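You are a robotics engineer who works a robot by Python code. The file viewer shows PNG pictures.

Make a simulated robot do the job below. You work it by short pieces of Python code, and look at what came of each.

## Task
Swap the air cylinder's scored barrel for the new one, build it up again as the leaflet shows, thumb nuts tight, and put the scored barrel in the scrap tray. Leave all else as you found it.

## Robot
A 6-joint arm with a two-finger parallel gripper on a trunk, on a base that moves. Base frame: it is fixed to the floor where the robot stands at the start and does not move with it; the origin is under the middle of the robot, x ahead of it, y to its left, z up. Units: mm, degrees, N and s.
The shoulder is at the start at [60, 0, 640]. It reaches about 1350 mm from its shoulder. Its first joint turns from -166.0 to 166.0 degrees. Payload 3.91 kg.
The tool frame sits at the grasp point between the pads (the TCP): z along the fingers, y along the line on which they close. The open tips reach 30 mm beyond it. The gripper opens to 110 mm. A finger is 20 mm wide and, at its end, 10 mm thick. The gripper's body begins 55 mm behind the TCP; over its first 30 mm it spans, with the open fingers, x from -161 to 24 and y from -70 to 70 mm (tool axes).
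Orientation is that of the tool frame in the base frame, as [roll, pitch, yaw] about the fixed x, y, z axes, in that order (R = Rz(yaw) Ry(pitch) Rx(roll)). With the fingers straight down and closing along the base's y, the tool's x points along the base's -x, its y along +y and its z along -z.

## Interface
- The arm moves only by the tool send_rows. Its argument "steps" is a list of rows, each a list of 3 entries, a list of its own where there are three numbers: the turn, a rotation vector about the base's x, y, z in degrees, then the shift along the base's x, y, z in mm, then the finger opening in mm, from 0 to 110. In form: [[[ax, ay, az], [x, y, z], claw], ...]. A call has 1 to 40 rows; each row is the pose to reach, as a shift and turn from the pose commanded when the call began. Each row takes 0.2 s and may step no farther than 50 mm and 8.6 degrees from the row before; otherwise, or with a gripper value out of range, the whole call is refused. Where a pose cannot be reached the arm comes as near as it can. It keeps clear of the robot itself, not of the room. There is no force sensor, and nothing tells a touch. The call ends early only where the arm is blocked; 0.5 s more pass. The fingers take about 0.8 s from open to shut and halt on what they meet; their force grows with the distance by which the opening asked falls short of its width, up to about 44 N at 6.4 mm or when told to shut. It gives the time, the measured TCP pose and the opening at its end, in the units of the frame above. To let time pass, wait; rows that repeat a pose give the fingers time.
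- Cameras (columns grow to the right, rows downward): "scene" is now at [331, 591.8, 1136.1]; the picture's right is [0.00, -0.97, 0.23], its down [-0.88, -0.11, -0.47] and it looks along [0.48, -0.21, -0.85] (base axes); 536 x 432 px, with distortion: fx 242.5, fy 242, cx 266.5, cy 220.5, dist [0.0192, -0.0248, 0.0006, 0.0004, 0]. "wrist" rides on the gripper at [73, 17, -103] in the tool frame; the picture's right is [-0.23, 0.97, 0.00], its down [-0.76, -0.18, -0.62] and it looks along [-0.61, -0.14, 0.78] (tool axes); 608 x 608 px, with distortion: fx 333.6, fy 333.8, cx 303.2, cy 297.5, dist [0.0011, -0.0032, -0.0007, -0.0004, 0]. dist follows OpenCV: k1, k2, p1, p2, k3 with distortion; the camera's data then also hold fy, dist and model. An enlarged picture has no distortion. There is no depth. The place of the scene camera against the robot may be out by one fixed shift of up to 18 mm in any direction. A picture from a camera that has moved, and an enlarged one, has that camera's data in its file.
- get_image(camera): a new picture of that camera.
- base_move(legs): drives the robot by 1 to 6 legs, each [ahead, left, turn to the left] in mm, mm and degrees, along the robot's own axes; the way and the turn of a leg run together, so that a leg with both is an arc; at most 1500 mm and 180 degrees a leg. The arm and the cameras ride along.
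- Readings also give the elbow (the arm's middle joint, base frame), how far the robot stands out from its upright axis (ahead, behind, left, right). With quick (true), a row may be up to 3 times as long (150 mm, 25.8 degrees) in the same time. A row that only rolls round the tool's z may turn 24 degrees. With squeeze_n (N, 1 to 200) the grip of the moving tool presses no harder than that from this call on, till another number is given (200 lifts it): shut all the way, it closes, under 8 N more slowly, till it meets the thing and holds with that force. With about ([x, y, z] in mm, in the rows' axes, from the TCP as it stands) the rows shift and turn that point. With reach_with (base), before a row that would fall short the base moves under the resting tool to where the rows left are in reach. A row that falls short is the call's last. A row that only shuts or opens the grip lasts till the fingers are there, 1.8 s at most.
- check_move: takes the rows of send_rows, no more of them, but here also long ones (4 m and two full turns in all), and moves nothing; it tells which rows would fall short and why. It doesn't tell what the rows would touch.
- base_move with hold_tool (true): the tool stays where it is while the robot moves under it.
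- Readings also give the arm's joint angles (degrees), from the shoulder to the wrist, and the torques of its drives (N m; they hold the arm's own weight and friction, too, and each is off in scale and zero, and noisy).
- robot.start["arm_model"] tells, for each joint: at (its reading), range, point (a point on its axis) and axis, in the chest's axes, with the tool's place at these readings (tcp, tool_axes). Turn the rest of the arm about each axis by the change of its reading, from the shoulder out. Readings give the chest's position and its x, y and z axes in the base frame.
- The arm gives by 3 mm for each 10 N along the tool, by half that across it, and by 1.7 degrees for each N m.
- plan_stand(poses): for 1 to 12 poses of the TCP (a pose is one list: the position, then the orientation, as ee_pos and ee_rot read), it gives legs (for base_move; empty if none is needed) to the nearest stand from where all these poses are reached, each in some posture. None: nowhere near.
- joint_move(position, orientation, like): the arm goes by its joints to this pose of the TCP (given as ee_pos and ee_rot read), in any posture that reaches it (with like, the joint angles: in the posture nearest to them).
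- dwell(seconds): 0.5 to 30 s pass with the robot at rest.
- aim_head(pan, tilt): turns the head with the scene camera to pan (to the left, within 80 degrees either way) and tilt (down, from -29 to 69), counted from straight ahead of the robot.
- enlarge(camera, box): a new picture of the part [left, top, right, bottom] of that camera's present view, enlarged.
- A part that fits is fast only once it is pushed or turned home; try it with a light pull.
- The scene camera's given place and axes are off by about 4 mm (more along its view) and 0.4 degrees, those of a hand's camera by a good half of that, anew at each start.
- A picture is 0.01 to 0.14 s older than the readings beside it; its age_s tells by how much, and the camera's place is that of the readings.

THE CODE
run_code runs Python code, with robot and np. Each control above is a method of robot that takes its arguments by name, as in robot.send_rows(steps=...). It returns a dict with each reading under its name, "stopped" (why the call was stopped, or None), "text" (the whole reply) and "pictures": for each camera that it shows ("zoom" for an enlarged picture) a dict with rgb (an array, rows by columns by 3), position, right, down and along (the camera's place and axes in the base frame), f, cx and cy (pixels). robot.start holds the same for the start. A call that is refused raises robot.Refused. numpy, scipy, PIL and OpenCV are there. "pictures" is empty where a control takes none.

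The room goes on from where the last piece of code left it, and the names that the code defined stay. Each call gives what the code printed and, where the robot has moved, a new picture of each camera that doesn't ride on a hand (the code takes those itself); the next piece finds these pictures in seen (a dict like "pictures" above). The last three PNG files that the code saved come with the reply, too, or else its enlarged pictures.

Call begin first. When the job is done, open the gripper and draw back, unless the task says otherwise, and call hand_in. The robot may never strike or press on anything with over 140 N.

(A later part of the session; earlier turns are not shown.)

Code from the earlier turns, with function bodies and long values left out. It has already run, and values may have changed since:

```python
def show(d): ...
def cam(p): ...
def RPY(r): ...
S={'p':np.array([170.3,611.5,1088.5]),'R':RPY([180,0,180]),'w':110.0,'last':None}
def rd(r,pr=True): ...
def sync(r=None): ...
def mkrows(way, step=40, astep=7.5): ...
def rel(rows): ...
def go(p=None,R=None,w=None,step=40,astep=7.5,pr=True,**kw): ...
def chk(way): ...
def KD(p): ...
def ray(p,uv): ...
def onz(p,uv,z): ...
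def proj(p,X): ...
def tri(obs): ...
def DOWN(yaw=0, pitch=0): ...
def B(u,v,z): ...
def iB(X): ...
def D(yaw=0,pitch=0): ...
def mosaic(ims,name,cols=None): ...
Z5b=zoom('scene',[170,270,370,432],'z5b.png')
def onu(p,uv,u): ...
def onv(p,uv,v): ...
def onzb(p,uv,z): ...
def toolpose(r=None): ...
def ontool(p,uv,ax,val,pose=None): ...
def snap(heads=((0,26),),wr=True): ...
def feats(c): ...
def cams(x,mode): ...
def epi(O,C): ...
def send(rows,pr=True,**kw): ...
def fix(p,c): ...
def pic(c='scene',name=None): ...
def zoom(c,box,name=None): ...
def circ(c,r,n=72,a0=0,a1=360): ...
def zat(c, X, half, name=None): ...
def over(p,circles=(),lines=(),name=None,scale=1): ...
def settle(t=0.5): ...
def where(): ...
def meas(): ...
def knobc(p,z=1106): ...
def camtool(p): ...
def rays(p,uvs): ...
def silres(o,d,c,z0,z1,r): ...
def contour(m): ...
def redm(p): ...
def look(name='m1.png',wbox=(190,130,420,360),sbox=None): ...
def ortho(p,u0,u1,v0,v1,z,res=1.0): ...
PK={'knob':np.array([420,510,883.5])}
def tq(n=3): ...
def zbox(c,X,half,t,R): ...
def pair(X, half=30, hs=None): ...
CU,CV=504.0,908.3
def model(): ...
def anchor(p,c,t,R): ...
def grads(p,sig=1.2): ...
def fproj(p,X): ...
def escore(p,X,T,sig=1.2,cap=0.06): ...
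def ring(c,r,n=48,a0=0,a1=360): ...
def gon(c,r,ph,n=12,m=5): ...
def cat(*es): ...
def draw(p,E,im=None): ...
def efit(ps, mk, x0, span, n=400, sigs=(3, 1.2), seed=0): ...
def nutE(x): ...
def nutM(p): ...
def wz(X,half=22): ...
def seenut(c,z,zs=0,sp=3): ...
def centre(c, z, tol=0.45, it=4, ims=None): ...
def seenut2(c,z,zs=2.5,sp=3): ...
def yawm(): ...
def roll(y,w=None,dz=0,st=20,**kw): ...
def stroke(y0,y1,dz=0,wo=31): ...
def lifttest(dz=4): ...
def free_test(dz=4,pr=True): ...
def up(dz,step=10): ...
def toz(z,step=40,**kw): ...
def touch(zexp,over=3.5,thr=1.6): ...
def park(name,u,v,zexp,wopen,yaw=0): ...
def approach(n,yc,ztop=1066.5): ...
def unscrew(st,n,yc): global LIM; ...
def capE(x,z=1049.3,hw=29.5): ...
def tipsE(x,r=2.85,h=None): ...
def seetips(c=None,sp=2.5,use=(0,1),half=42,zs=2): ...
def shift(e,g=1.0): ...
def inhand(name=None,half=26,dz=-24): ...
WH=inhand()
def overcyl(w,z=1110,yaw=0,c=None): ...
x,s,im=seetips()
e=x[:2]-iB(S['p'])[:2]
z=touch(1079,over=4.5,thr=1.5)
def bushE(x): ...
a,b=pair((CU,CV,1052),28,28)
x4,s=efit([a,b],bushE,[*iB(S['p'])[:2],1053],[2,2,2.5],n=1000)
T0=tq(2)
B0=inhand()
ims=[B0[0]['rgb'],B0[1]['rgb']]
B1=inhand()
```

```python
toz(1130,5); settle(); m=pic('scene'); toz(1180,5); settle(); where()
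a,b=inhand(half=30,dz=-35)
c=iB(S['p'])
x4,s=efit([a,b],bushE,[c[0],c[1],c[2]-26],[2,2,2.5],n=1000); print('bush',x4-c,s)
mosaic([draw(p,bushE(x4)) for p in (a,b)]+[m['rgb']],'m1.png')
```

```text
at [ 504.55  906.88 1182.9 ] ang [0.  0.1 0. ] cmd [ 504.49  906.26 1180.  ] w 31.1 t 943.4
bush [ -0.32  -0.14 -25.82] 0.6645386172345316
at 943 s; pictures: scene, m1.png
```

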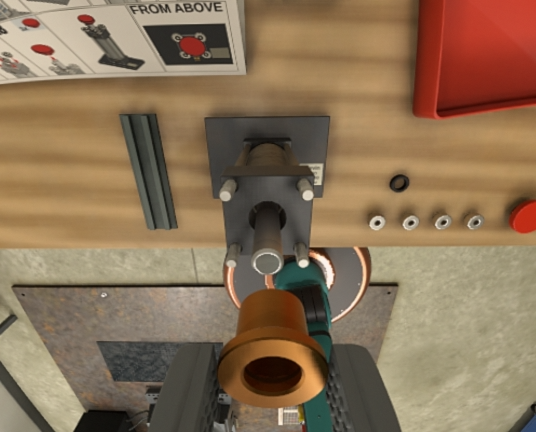

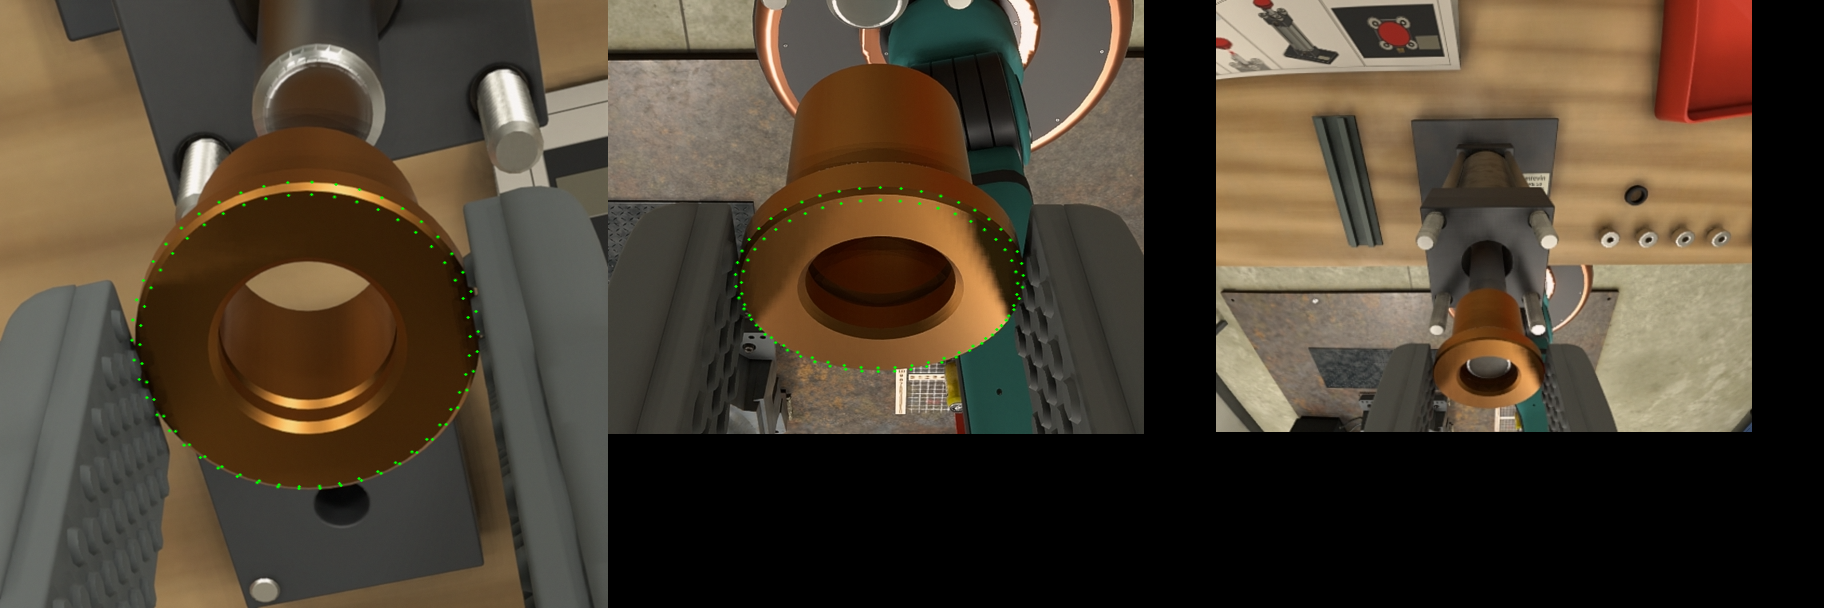

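```python
def arc(p,c,r,half=80,n=30,far=False):
    o=iB(p['position']); a0=np.degrees(np.arctan2(o[1]-c[1],o[0]-c[0]))+(180 if far else 0); return ring(c,r,n,a0-half,a0+half)
x,s=efit([a,b],lambda x:[arc(p,x[:3],x[3],60) for p in (a,b)],[x4[0],x4[1],x4[2]-24,12],[.5,.5,5,1],n=1000); print(x[:3]-c,x[3],s)
L=c[2]-x[2]+0.8; print(L)
assert 44<L<58
ims=park('bush',468,650,850+L,44)
mosaic([draw(p,arc(p,x[:3],x[3],60)) for p in (a,b)]+ims,'m1.png',2)
```

```text
[ -0.19  -0.08 -49.15] 12.012155915187854 0.9477738924223698
49.95120665549625
  touch at cmd 896.4512066554962 read [467.91 650.56 900.3 ] dT 1.0
at 963 s; pictures: scene, m1.png
```

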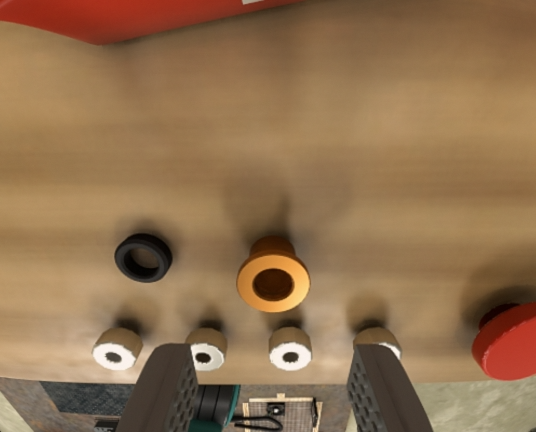

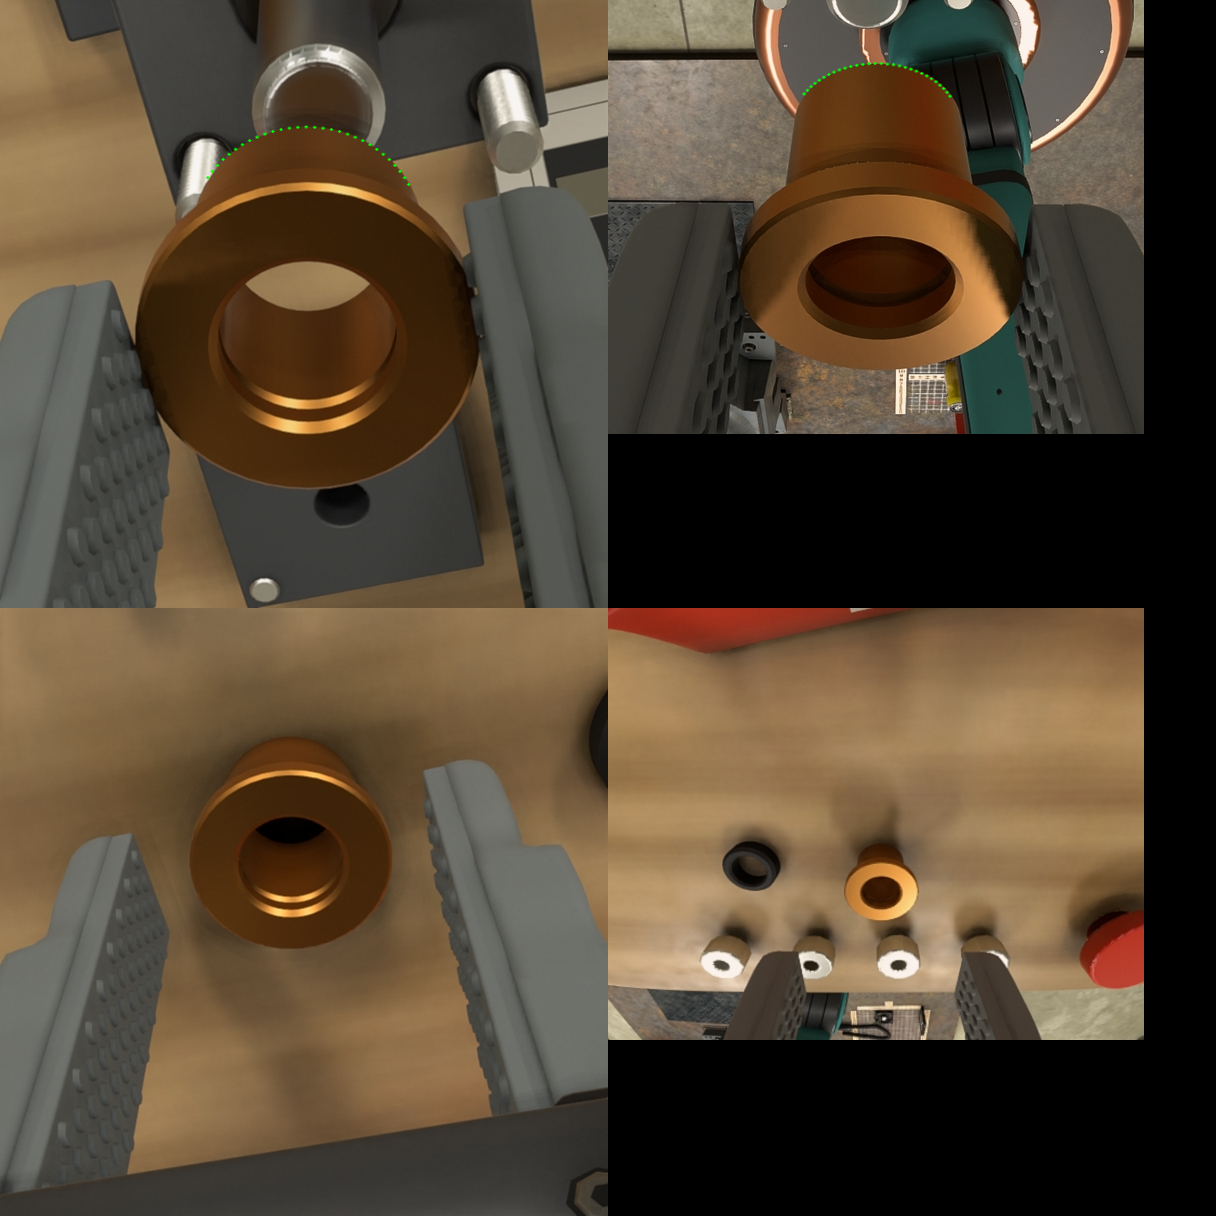

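```python
overcyl(72,yaw=0.5)
x,s,im=seetips(); e=x[:2]-iB(S['p'])[:2]; print(x,e,s); shift(e,0.7)
toz(1061,8); settle(); where()
def capfit(ps,z,c=None,sp=2,zs=2):
    c=iB(S['p'])[:2] if c is None else c
    def mk(x): return cat(capE((x[0],x[1],x[3]),x[2],29.6),ring(x[:3],13.2,30))
    x,s=efit(ps,mk,[c[0],c[1],z,0.5],[sp,sp,zs,1.5],n=1500); return x,s,[draw(p,mk(x)) for p in ps]
a,b=inhand(half=48,dz=-14); x,s,im=capfit((a,b),1049); print(x-np.r_[iB(S['p']),0],s,yawm())
mosaic(im,'m1.png')
```

```text
[ 505.88  908.01 1067.09    0.54] [1.88 0.51] 0.8494468260701669
at [ 505.11  908.36 1064.  ] ang [-0.1 -0.1  0.5] cmd [ 505.31  907.86 1061.  ] w 72.3 t 972.2
[ -1.55  -0.33 -13.41   0.03] 0.4933178323891142 0.4999999999999689
at 972 s; pictures: scene, m1.png
```

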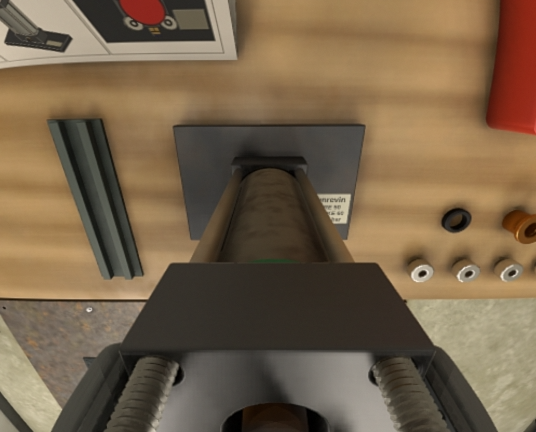

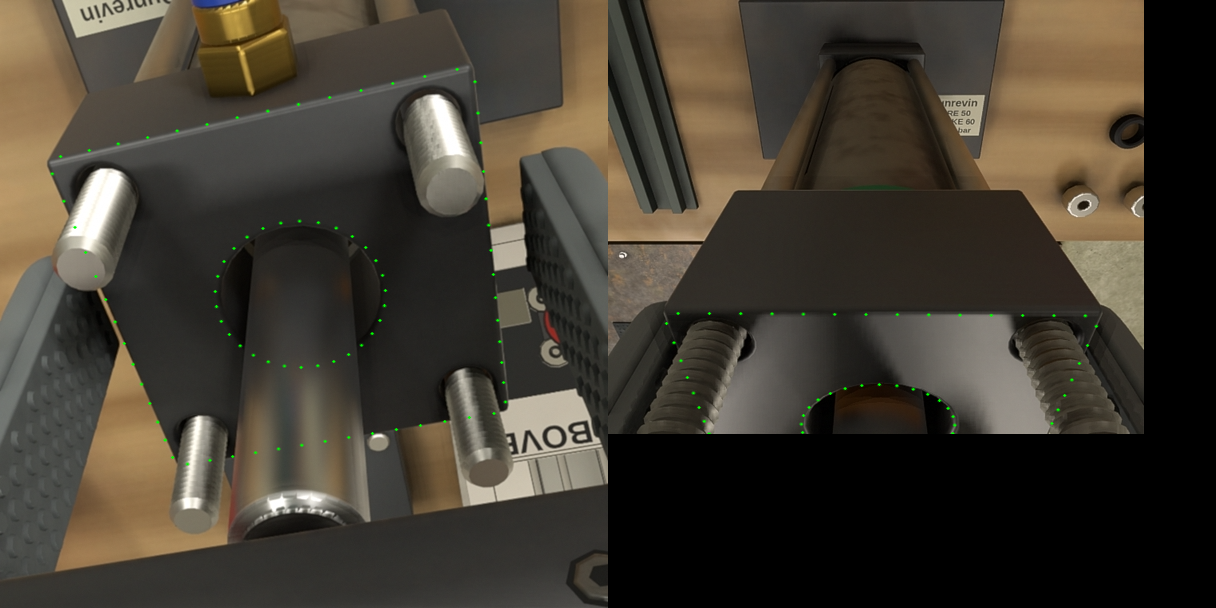

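```python
shift([-1.2,-0.2]); go(w=0,pr=False,squeeze_n=200); settle(); where(); T0=tq(2)
C0=inhand(half=48,dz=-14); x,s,im=capfit(C0,1048); print(x-np.r_[iB(S['p']),0],s,yawm())
for dz in (3,3,4,5,6):
    up(dz,3); T=tq(2); print(S['p'][2],meas(),T-T0,S['last']['width'])
    if T[3]-T0[3]<-9: break
C1=inhand(half=48,dz=-14); mosaic(im+[p['rgb'] for p in C1],'m1.png',2)
```

```text
at [ 504.94  908.21 1063.8 ] ang [-0.1 -0.1  0.5] cmd [ 504.11  907.66 1061.  ] w 59.2 t 974.5
[ -1.39  -0.05 -13.38   0.19] 0.4806716380568756 0.4999999999999689
1064.0 [ 505.44  908.65 1064.6 ] [-1.44 -2.36  0.34 -1.22  0.09  0.78  0.06] 59.2
1067.0 [ 505.35  907.39 1068.8 ] [-1.07 -0.29  0.2  -1.7  -0.09  0.02  0.02] 59.2
1071.0 [ 504.38  907.56 1073.2 ] [-0.76 -3.48 -0.18 -1.18  0.2   0.69  0.07] 59.2
1076.0 [ 506.27  908.66 1075.4 ] [-0.99 -3.72  0.38 -1.48  0.2   1.24 -0.03] 59.2
1082.0 [ 505.62  907.56 1082.  ] [-1.5  -4.95  0.34 -2.05  0.34  1.21  0.06] 59.2
at 984 s; pictures: scene, m1.png
```

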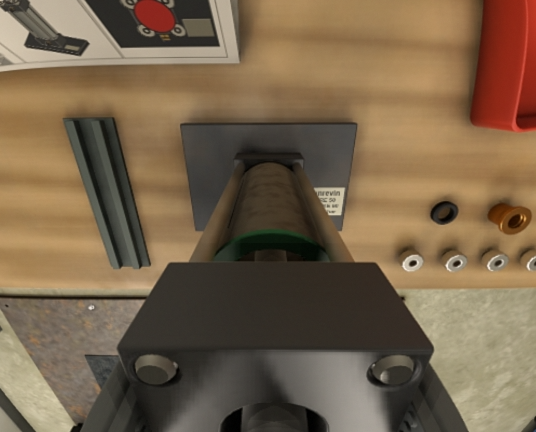

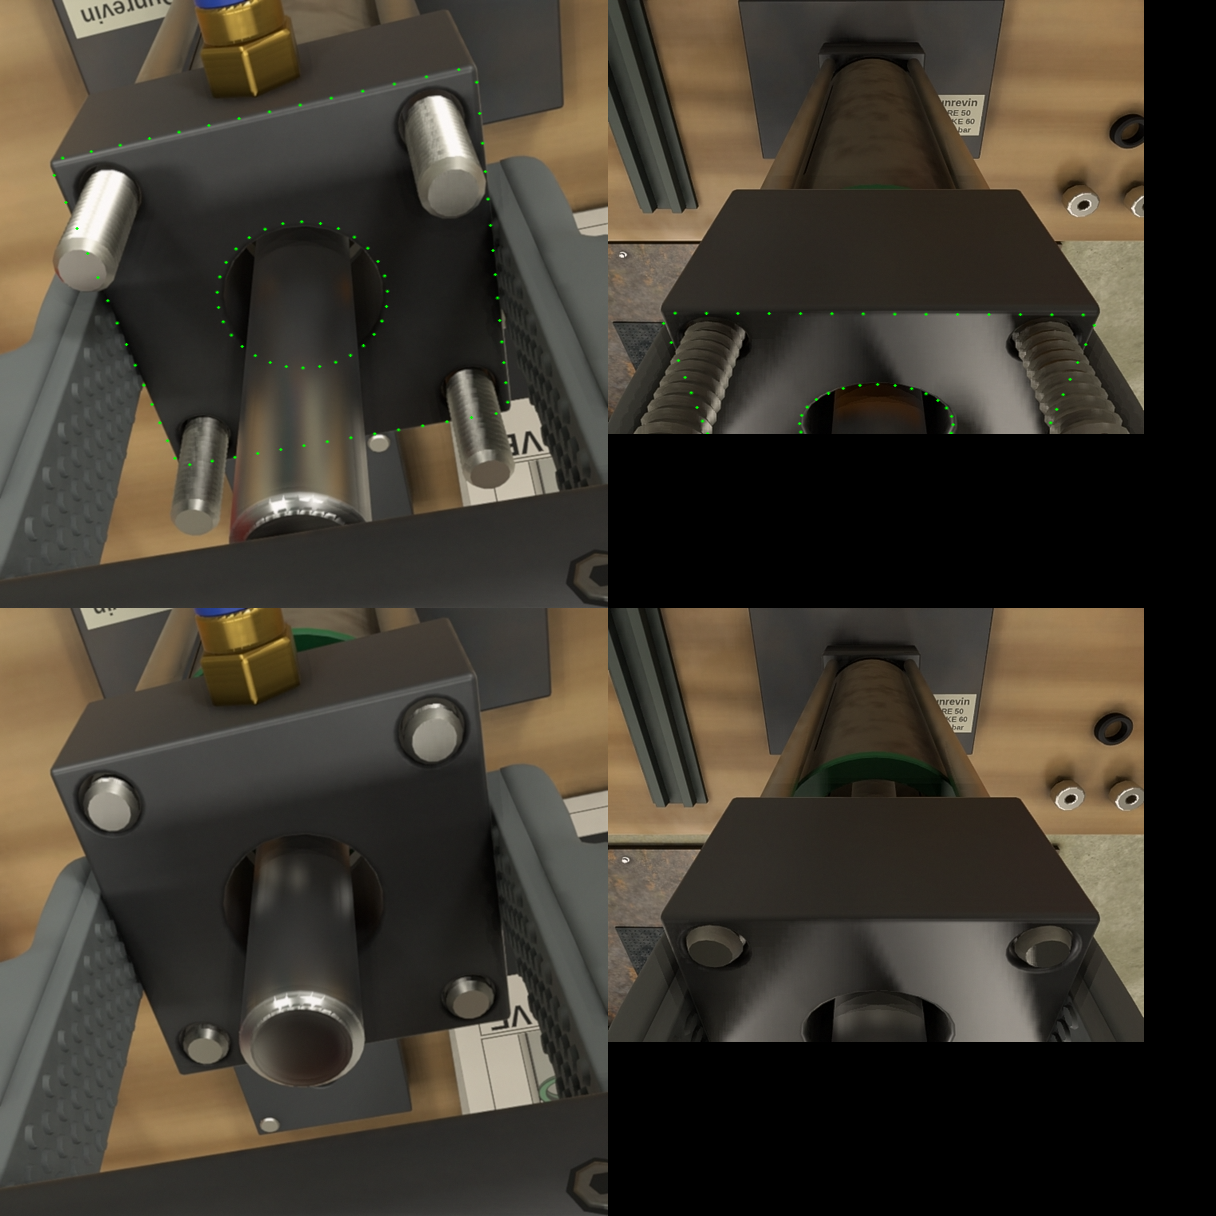

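```python
shift([0.9,0]); 
for z in (1092,1102,1116):
    toz(z,4); T=tq(2); print(S['p'][2],meas(),T-T0)
CREF=(pic('wrist'),pic('scene'),inhand(half=48,dz=-30),iB(S['p']))
toz(1175,6); settle(); a,b=inhand(half=48,dz=-20); x,s,im=capfit((a,b),S['p'][2]-13.4); print(x-np.r_[iB(S['p']),0],s,yawm())
mosaic([p['rgb'] for p in CREF[2]]+im,'m1.png',2)
```

```text
1092.0 [ 504.94  908.63 1093.3 ] [-0.23 -0.84  0.86 -1.54  0.01 -0.15  0.23]
1102.0 [ 505.3  908.  1104.3] [-1.93 -0.87  0.11 -1.43  0.15  0.04 -0.03]
1116.0 [ 505.13  909.5  1118.5 ] [-0.84 -1.54  1.1  -1.5   0.05  0.01  0.03]
[ -1.27   0.05 -13.39   0.15] 0.5485535936702501 0.4999999999999689
at 995 s; pictures: scene, m1.png
```

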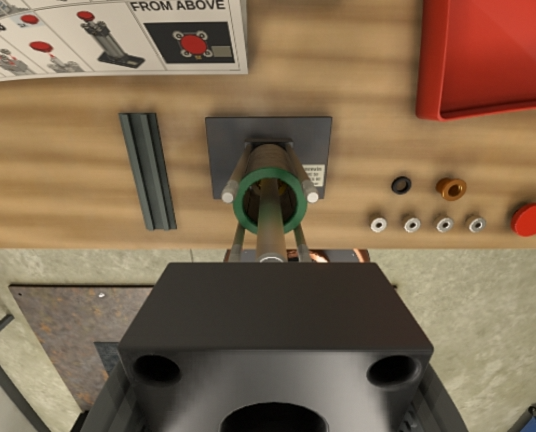

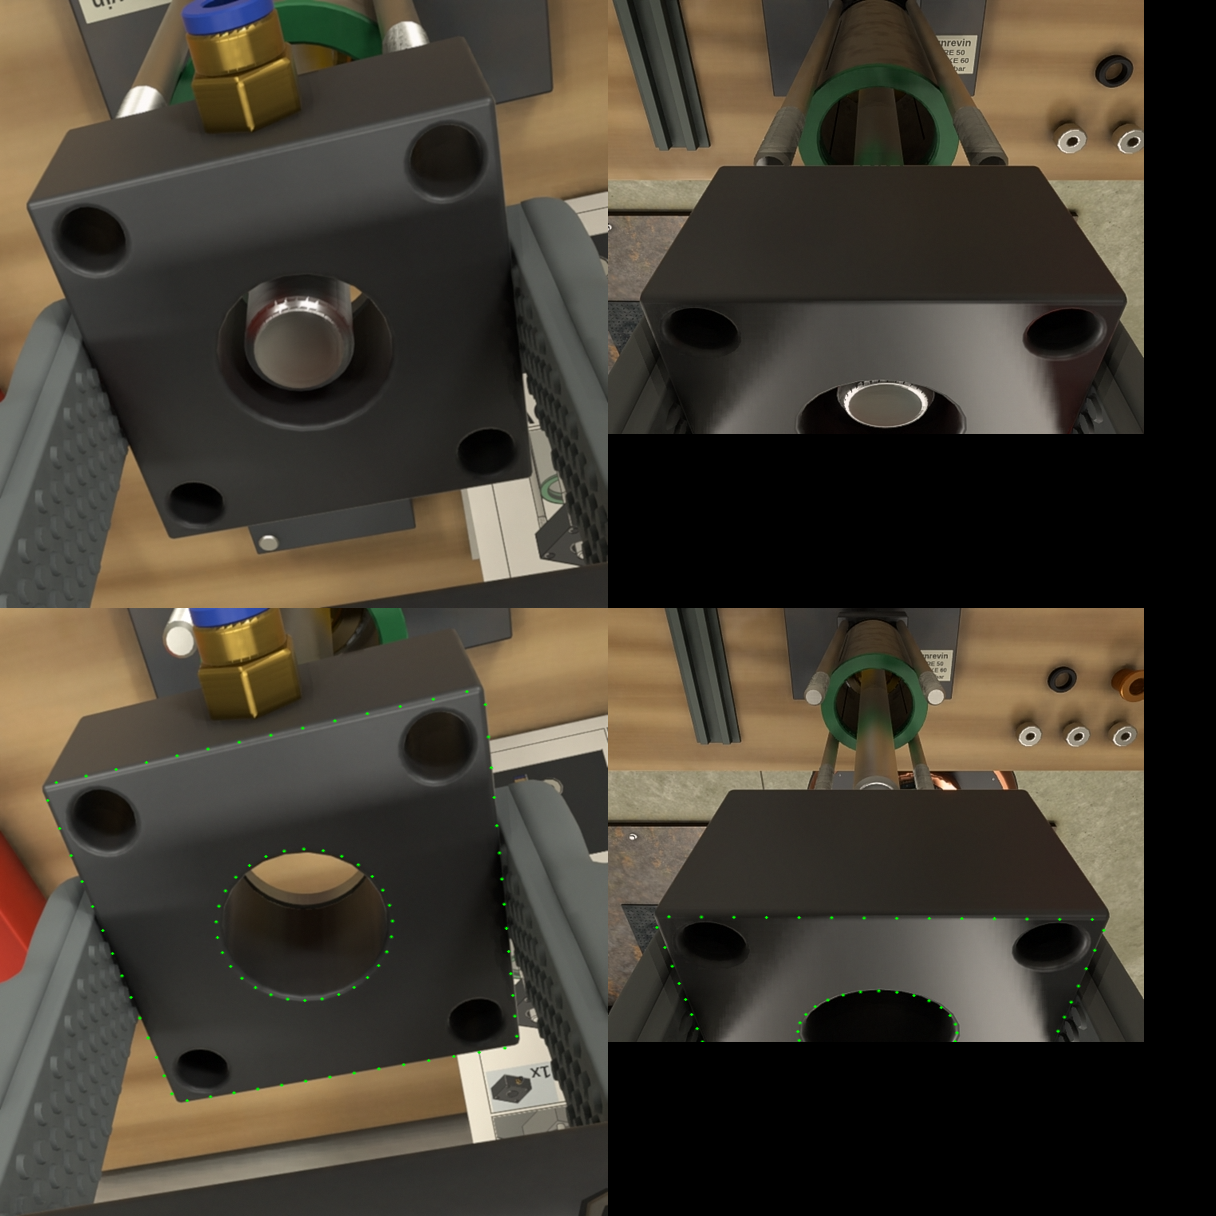

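```python
go(B(450,1220,1175),D(0.5),pr=False); toz(930); toz(905,6); T0=tq(2); z=905; m=pic('scene')
while z>886:
    z-=1.25; toz(z); T=tq(2)
    if T[3]-T0[3]>2.6: break
print(z,meas(),T-T0)
a,b=inhand(half=48,dz=-20); mosaic([m['rgb'],a['rgb'],b['rgb']],'m1.png')
```

```text
898.75 [ 448.67 1221.07  905.  ] [ 0.12  3.34 -0.05  3.9  -0.12  0.01  0.04]
at 1008 s; pictures: scene, m1.png
```

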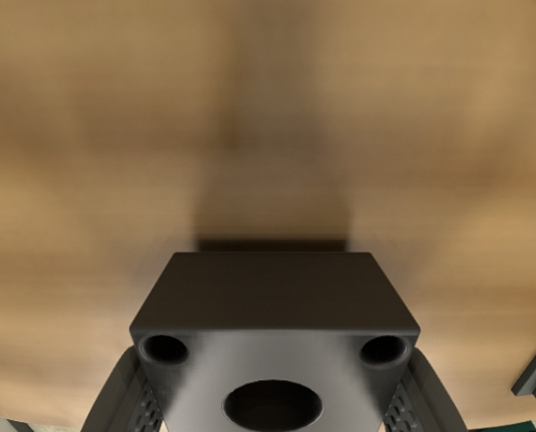

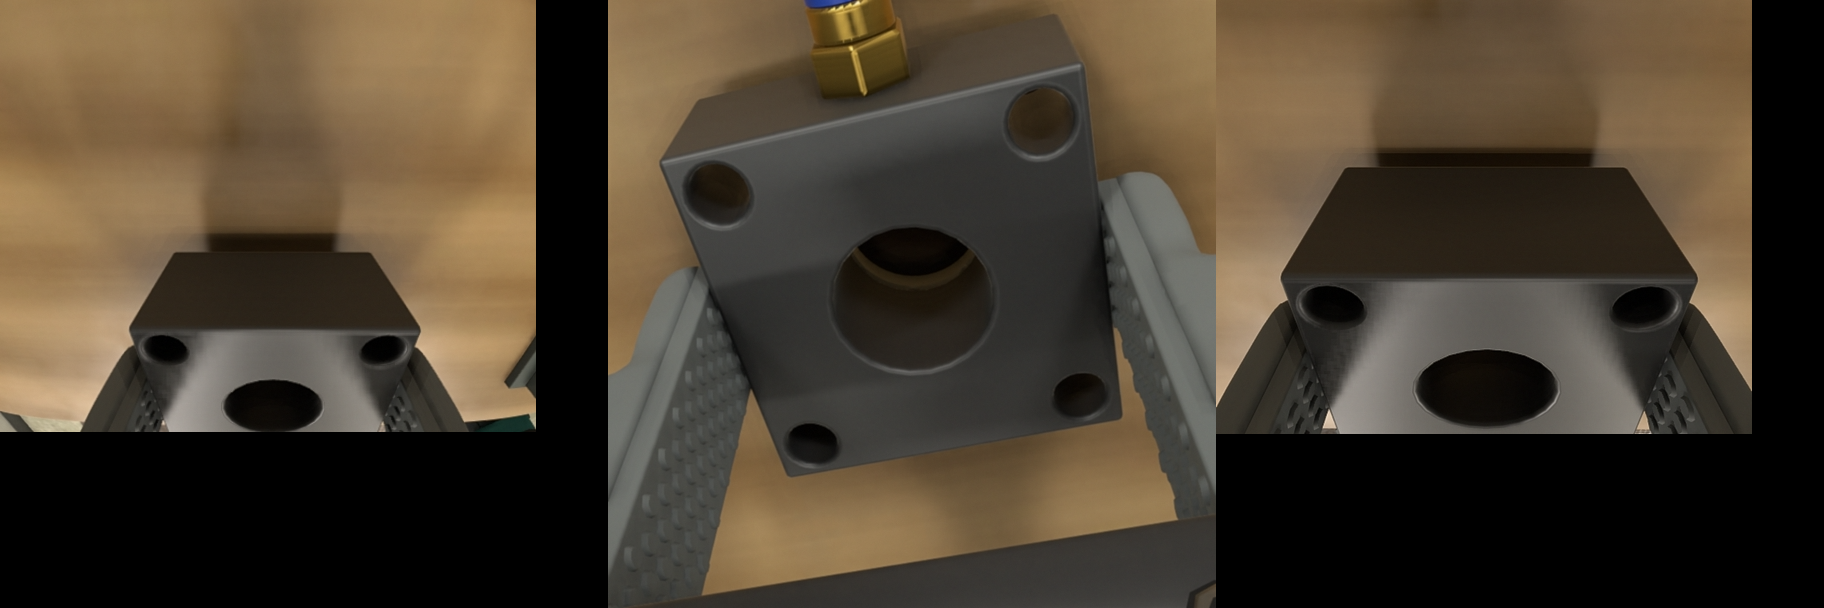

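```python
toz(900.5); go(w=63,pr=False); go(w=74,pr=False); settle(); a,b=inhand(half=48,dz=-20); x,s,im=capfit((a,b),S['p'][2]-13.4,zs=3); print(x-np.r_[iB(S['p']),0],s,meas())
PK['cap']=np.array([450,1220,903.])
up(50,15); m=pic('scene'); toz(1160)
def rezero(n=6):
    p0=S['p'].copy(); E=[]
    for k in range(n):
        d=np.array([1,1,1])*(4 if k%2==0 else -4); go(p0+d,pr=False); settle(); E.append(np.array(S['last']['ee_pos'])-S['p'])
    go(p0,pr=False); e=np.mean(E,0); print('rezero',iB(e)); S['p']=S['p']+e
go(B(CU,CV,1160),D(0),pr=False); rezero(8); go(B(CU,CV,1140),pr=False); settle(); where()
G=pair((CU,CV,1030),45,45)
mosaic(im+[m['rgb']]+[p['rgb'] for p in G],'m1.png',3)
```

```text
[ -0.55   0.09 -18.89   0.58] 0.6357249463646306 [ 449.81 1221.05  902.6 ]
rezero [-0.52  2.06  2.66]
at [ 505.3   907.59 1139.9 ] ang [0.  0.  0.1] cmd [ 504.   908.3 1140. ] w 74.5 t 1028.0
at 1028 s; pictures: scene, m1.png
```

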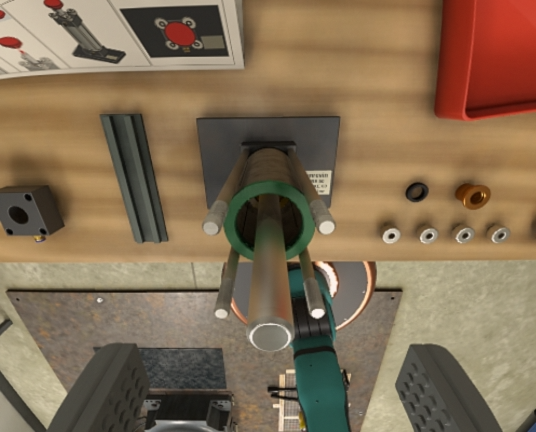

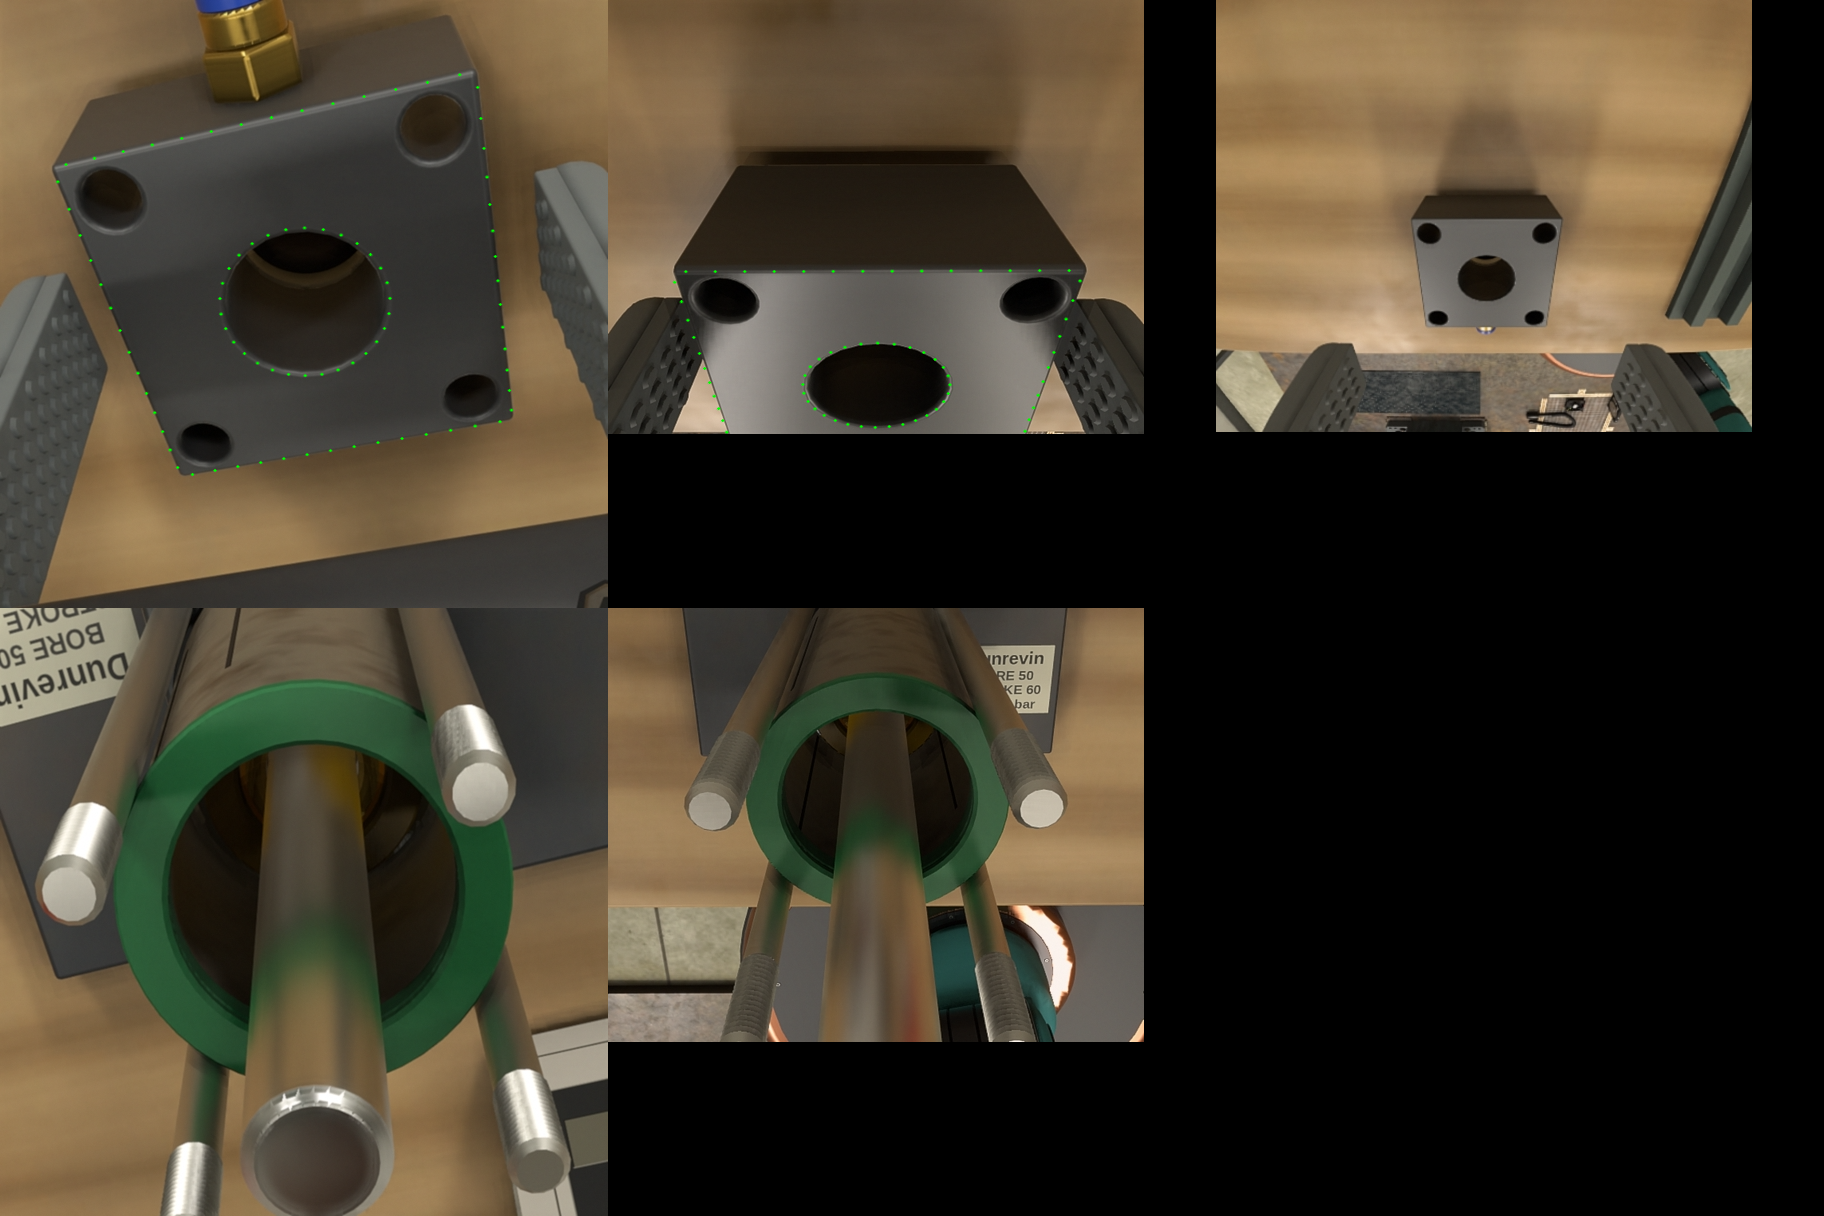

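```python
xt,s=efit(G,lambda x:tipsE(x,3.0),[CU,CV,1069.5,.5],[2.5,2.5,2,1.2],n=2500); print('tips',xt,s)
def sealE(x,ro=27.3,ri=21.3): return cat(ring(x[:3],ro,60),ring(x[:3],ri,48))
xs,s=efit(G,lambda x:sealE(x,x[3],x[4]),[xt[0],xt[1],1021.5,27.5,21],[1,1,2,1,1.5],n=3000); print('seal',xs,s)
G2=pair((CU,CV,1095),25,25)
xr,s=efit(G2,lambda x:ring(x[:3],6.6),[xt[0],xt[1],1102],[2,2,2],n=1000); print('rod',xr,s)
ims=[draw(p,cat(sealE(xs,xs[3],xs[4]),tipsE(xt,3.0))) for p in G]+[draw(p,ring(xr,6.6)) for p in G2]
mosaic(ims,'m1.png',2)
# side view from the front
toz(1200); go(B(220,904,1200),D(0,30),pr=False); robot.aim_head(pan=0,tilt=-29); go(B(250,908,900),D(0,55),pr=False); settle(1)
V1=pic('scene'); print(iB(V1['position']))
V1a=zat('scene',(CU,CV,1035),50,'z1.png'); V1b=zat('scene',(CU,CV,915),40,'z2.png')
```

```text
tips [ 505.7   909.08 1070.3     0.48] 0.5821166473640571
seal [ 505.43  908.77 1021.47   28.77   21.  ] 0.7192807787321079
rod [ 505.14  908.7  1102.07] 0.7735062144352061
NOTE ['out of reach, approached as far as the arm can: row 8 (row 8: joint 3 at its end (1 is at the shoulder); short by 11.0 mm and 1.0 degrees)']
STOPPED None
t 1035.5 pos [463.7, 819.7, 909.0] rot [-179.6, 54.3, 166.1] w 74.5 stopped None q [-53.7, -46.5, 0.0, 146.8, -53.2, 54.5, 75.5]
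Traceback (most recent call last):
  File "code69", line 10, in <module>
    toz(1200); go(B(220,904,1200),D(0,30),pr=False); robot.aim_head(pan=0,tilt=-29); go(B(250,908,900),D(0,55),pr=False); settle(1)
                                                                                     ~~^^^^^^^^^^^^^^^^^^^^^^^^^^^^^^^^^
  File "code4", line 39, in go
    return send(mkrows([(p,R,w)],step,astep),pr,**kw)
  File "code22", line 13, in send
    print('STOPPED',r['stopped']); sync(r); rd(r); raise RuntimeError('move ended early')
                                                   ^^^^^^^^^^^^^^^^^^^^^^^^^^^^^^^^^^^^^^
RuntimeError: move ended early
at 1035 s; pictures: scene, m1.png
```

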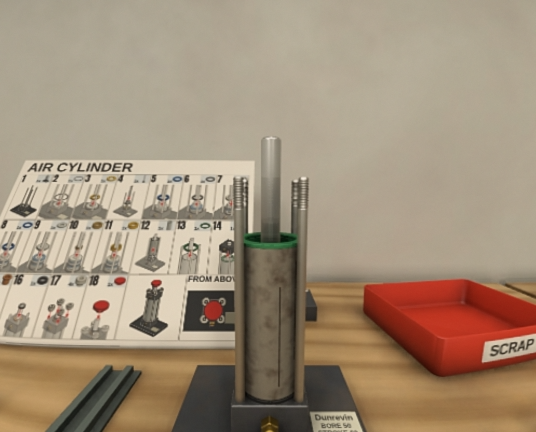

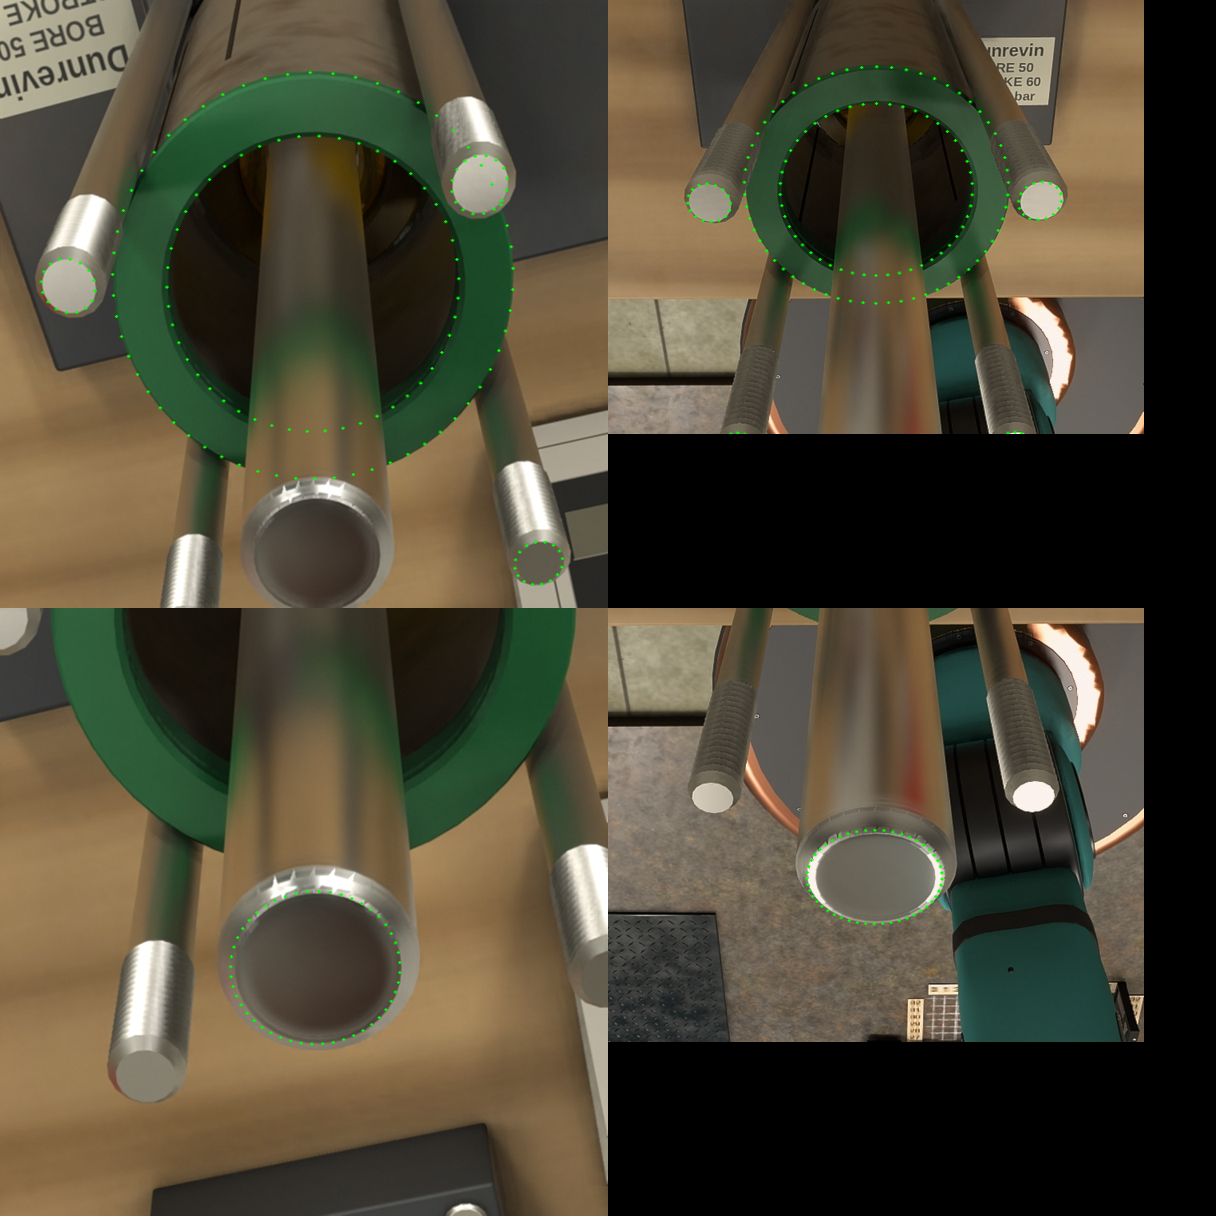

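```python
settle(1); V1=pic('scene'); print(iB(V1['position']))
V1a=zat('scene',(CU,CV,1035),42,'z1.png'); V1b=zat('scene',(CU,CV,915),40,'z2.png')
```

```text
[ 307.33  909.97 1059.81]
at 1036 s; pictures: scene, z1.png, z2.png
```

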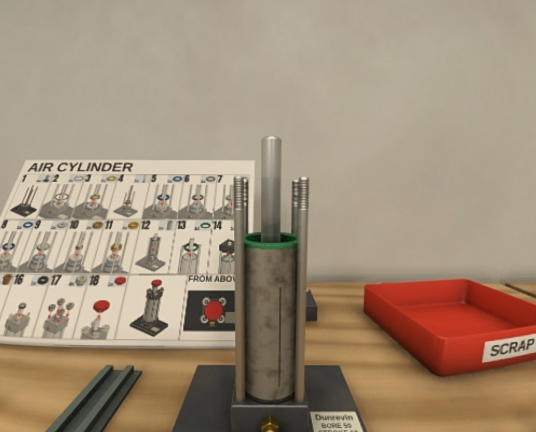

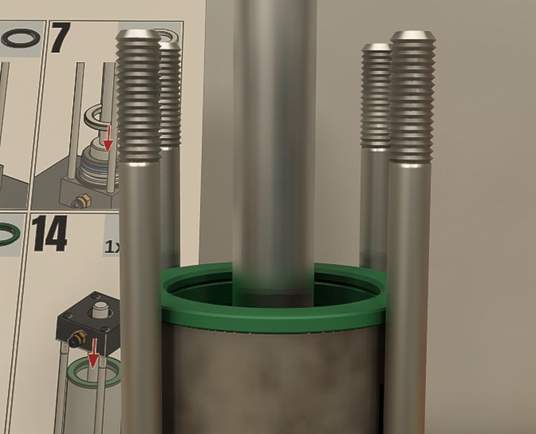

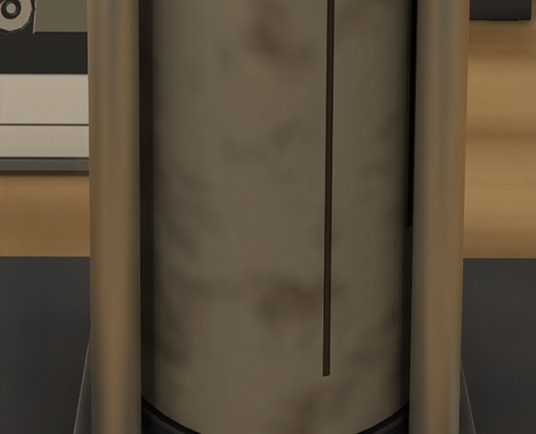

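```python
for n,uv,u in [('sealTopFront',(274,316),504.5-28.7),('sealBotFront',(274,333),504.5-28.7),('tipFL',(138,30),481.2),('shankL',(120,220),481.2),('shankR',(161,220),481.2),('shank2L',(389,220),481.2),('shank2R',(429,220),481.2),('thrL',(117,80),481.2),('thrR',(161,80),481.2),('thr2R',(435,80),481.2),('thrEnd',(140,165),481.2)]: print(n,onu(V1a,uv,u))
V1c=zoom('scene',[215,350,325,432],'z1.png')
print(onu(Z5b,(256,328),477),onu(Z5b,(168,338),474.5),onu(Z5b,(172,410),474.5))
```

```text
sealTopFront [ 475.8   907.82 1021.96]
sealBotFront [ 475.8   907.8  1019.04]
tipFL [ 481.2   931.   1069.64]
shankL [ 481.2   934.37 1037.4 ]
shankR [ 481.2   927.31 1037.45]
shank2L [ 481.2   888.14 1037.69]
shank2R [ 481.2   881.28 1037.74]
thrL [ 481.2   934.62 1061.28]
thrR [ 481.2   927.17 1061.32]
thr2R [ 481.2   880.88 1061.57]
thrEnd [ 481.2   930.85 1046.9 ]
[477.   907.08 898.84] [474.5  937.12 897.37] [474.5  936.63 867.36]
at 1036 s; pictures: z1.png
```

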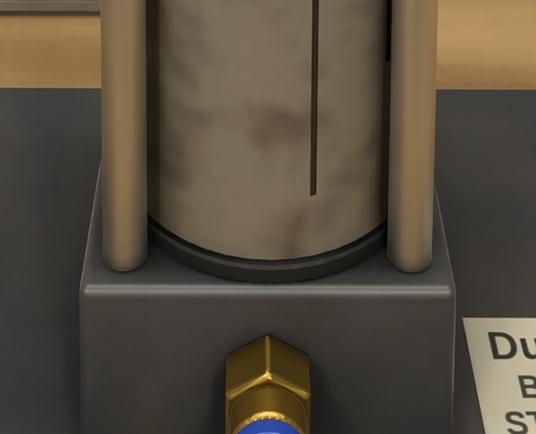

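```python
go(B(220,904,1200),D(0,30),pr=False); robot.aim_head(pan=0,tilt=26); go(B(CU,CV,1200),D(0.5),w=68,pr=False); rezero(6)
toz(1110,15); settle(); x,s,im=seetips(); e=x[:2]-iB(S['p'])[:2]; print(x,e,s); shift(e,0.7)
toz(1070,8); settle()
def seeseal(z,c=None,sp=2,zs=2.5,half=40):
    c=iB(S['p'])[:2] if c is None else c
    ps=pair((c[0],c[1],z),half,half); x,s=efit(ps,lambda x:sealE(x,28.7,21.0),[c[0],c[1],z],[sp,sp,zs],n=1200)
    return x,s,[draw(p,sealE(x,28.7,21.0)) for p in ps]
x,s,im=seeseal(1021.5); print(x-iB(S['p']),s); T0=tq(2)
for z in (1062,1056,1052):
    toz(z,4); T=tq(2); print(z,meas(),T-T0)
    if T[3]-T0[3]>2: break
x,s,im=seeseal(1021.5); print(x-iB(S['p']),s); mosaic(im,'m1.png')
```

```text
rezero [ 2.89 -1.36  0.93]
[ 507.    908.83 1069.03    0.55] [0.11 1.89] 0.8681553379525134
[ -0.13  -1.23 -49.01] 0.6460285083349202
1062 [ 506.08  908.19 1063.5 ] [ 0.29 -0.55  0.07 -0.56 -0.07 -0.07  0.02]
1056 [ 504.62  908.65 1056.8 ] [-0.02  0.39 -0.09 -0.07  0.08 -0.08  0.07]
1052 [ 504.55  908.12 1052.8 ] [-1.05  0.52  0.   -0.02  0.05 -0.15 -0.08]
[ -0.43  -0.89 -31.97] 0.6181044000468128
at 1063 s; pictures: scene, m1.png
```

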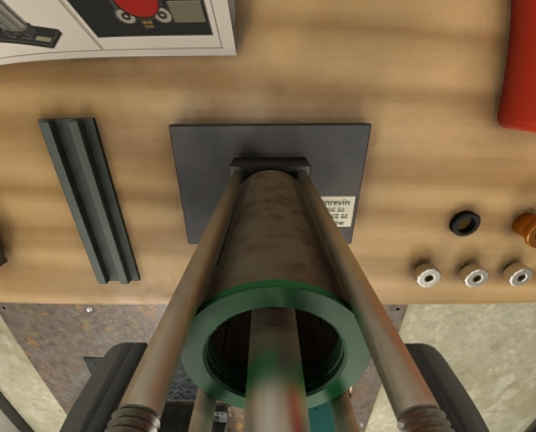

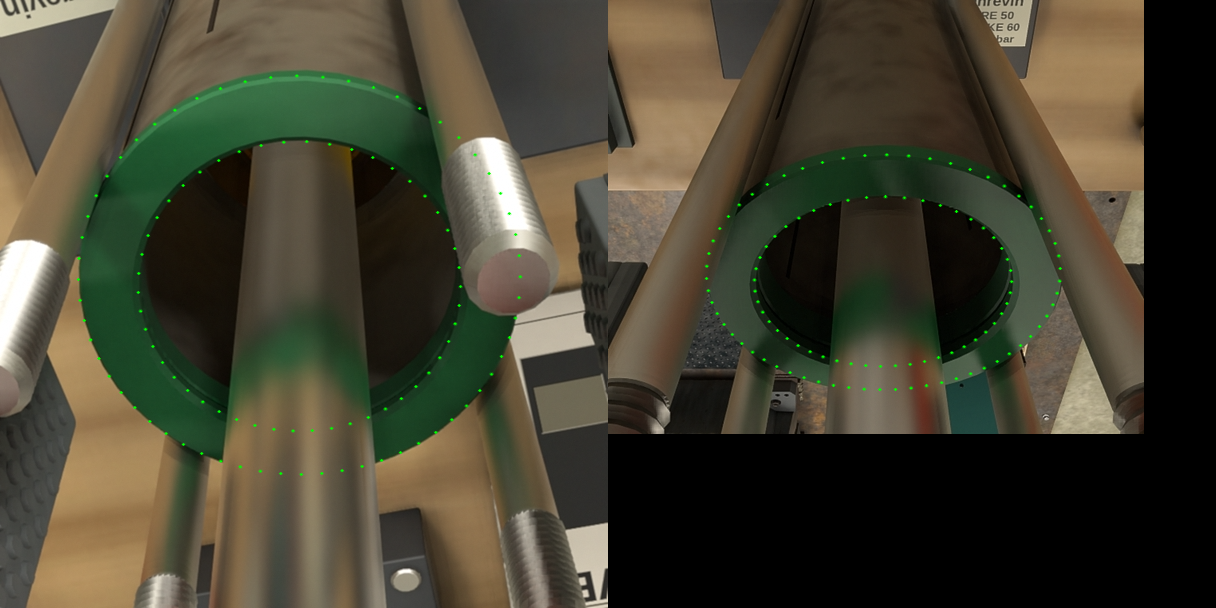

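```python
shift([-0.3,-0.7])
for k in range(6):
    up(-2 if k==0 else -1); T=tq(2); x,s,im=seeseal(S['p'][2]-28); print(S['p'][2],x-iB(S['p']),round(s,2),T-T0)
    if T[3]-T0[3]>1.5 or x[2]-S['p'][2]>-26.6: break
mosaic(im,'m1.png')
```

```text
1050.0 [  0.35  -0.29 -29.79] 0.61 [-0.28 -0.39 -0.21  0.28  0.05 -0.16 -0.07]
1049.0 [  0.29   0.39 -28.69] 0.61 [-0.01  0.06  0.29 -0.05  0.05 -0.21  0.02]
1048.0 [  1.24  -0.26 -28.37] 0.6 [-0.68  0.31  0.08  0.19  0.06  0.04 -0.1 ]
1047.0 [  0.48  -0.2  -27.06] 0.6 [-0.23 -0.21 -0.12 -0.48  0.03 -0.1  -0.1 ]
1046.0 [  0.44   0.44 -25.95] 0.6 [-0.43 -0.37 -0.04  0.04  0.03 -0.06  0.04]
at 1072 s; pictures: scene, m1.png
```

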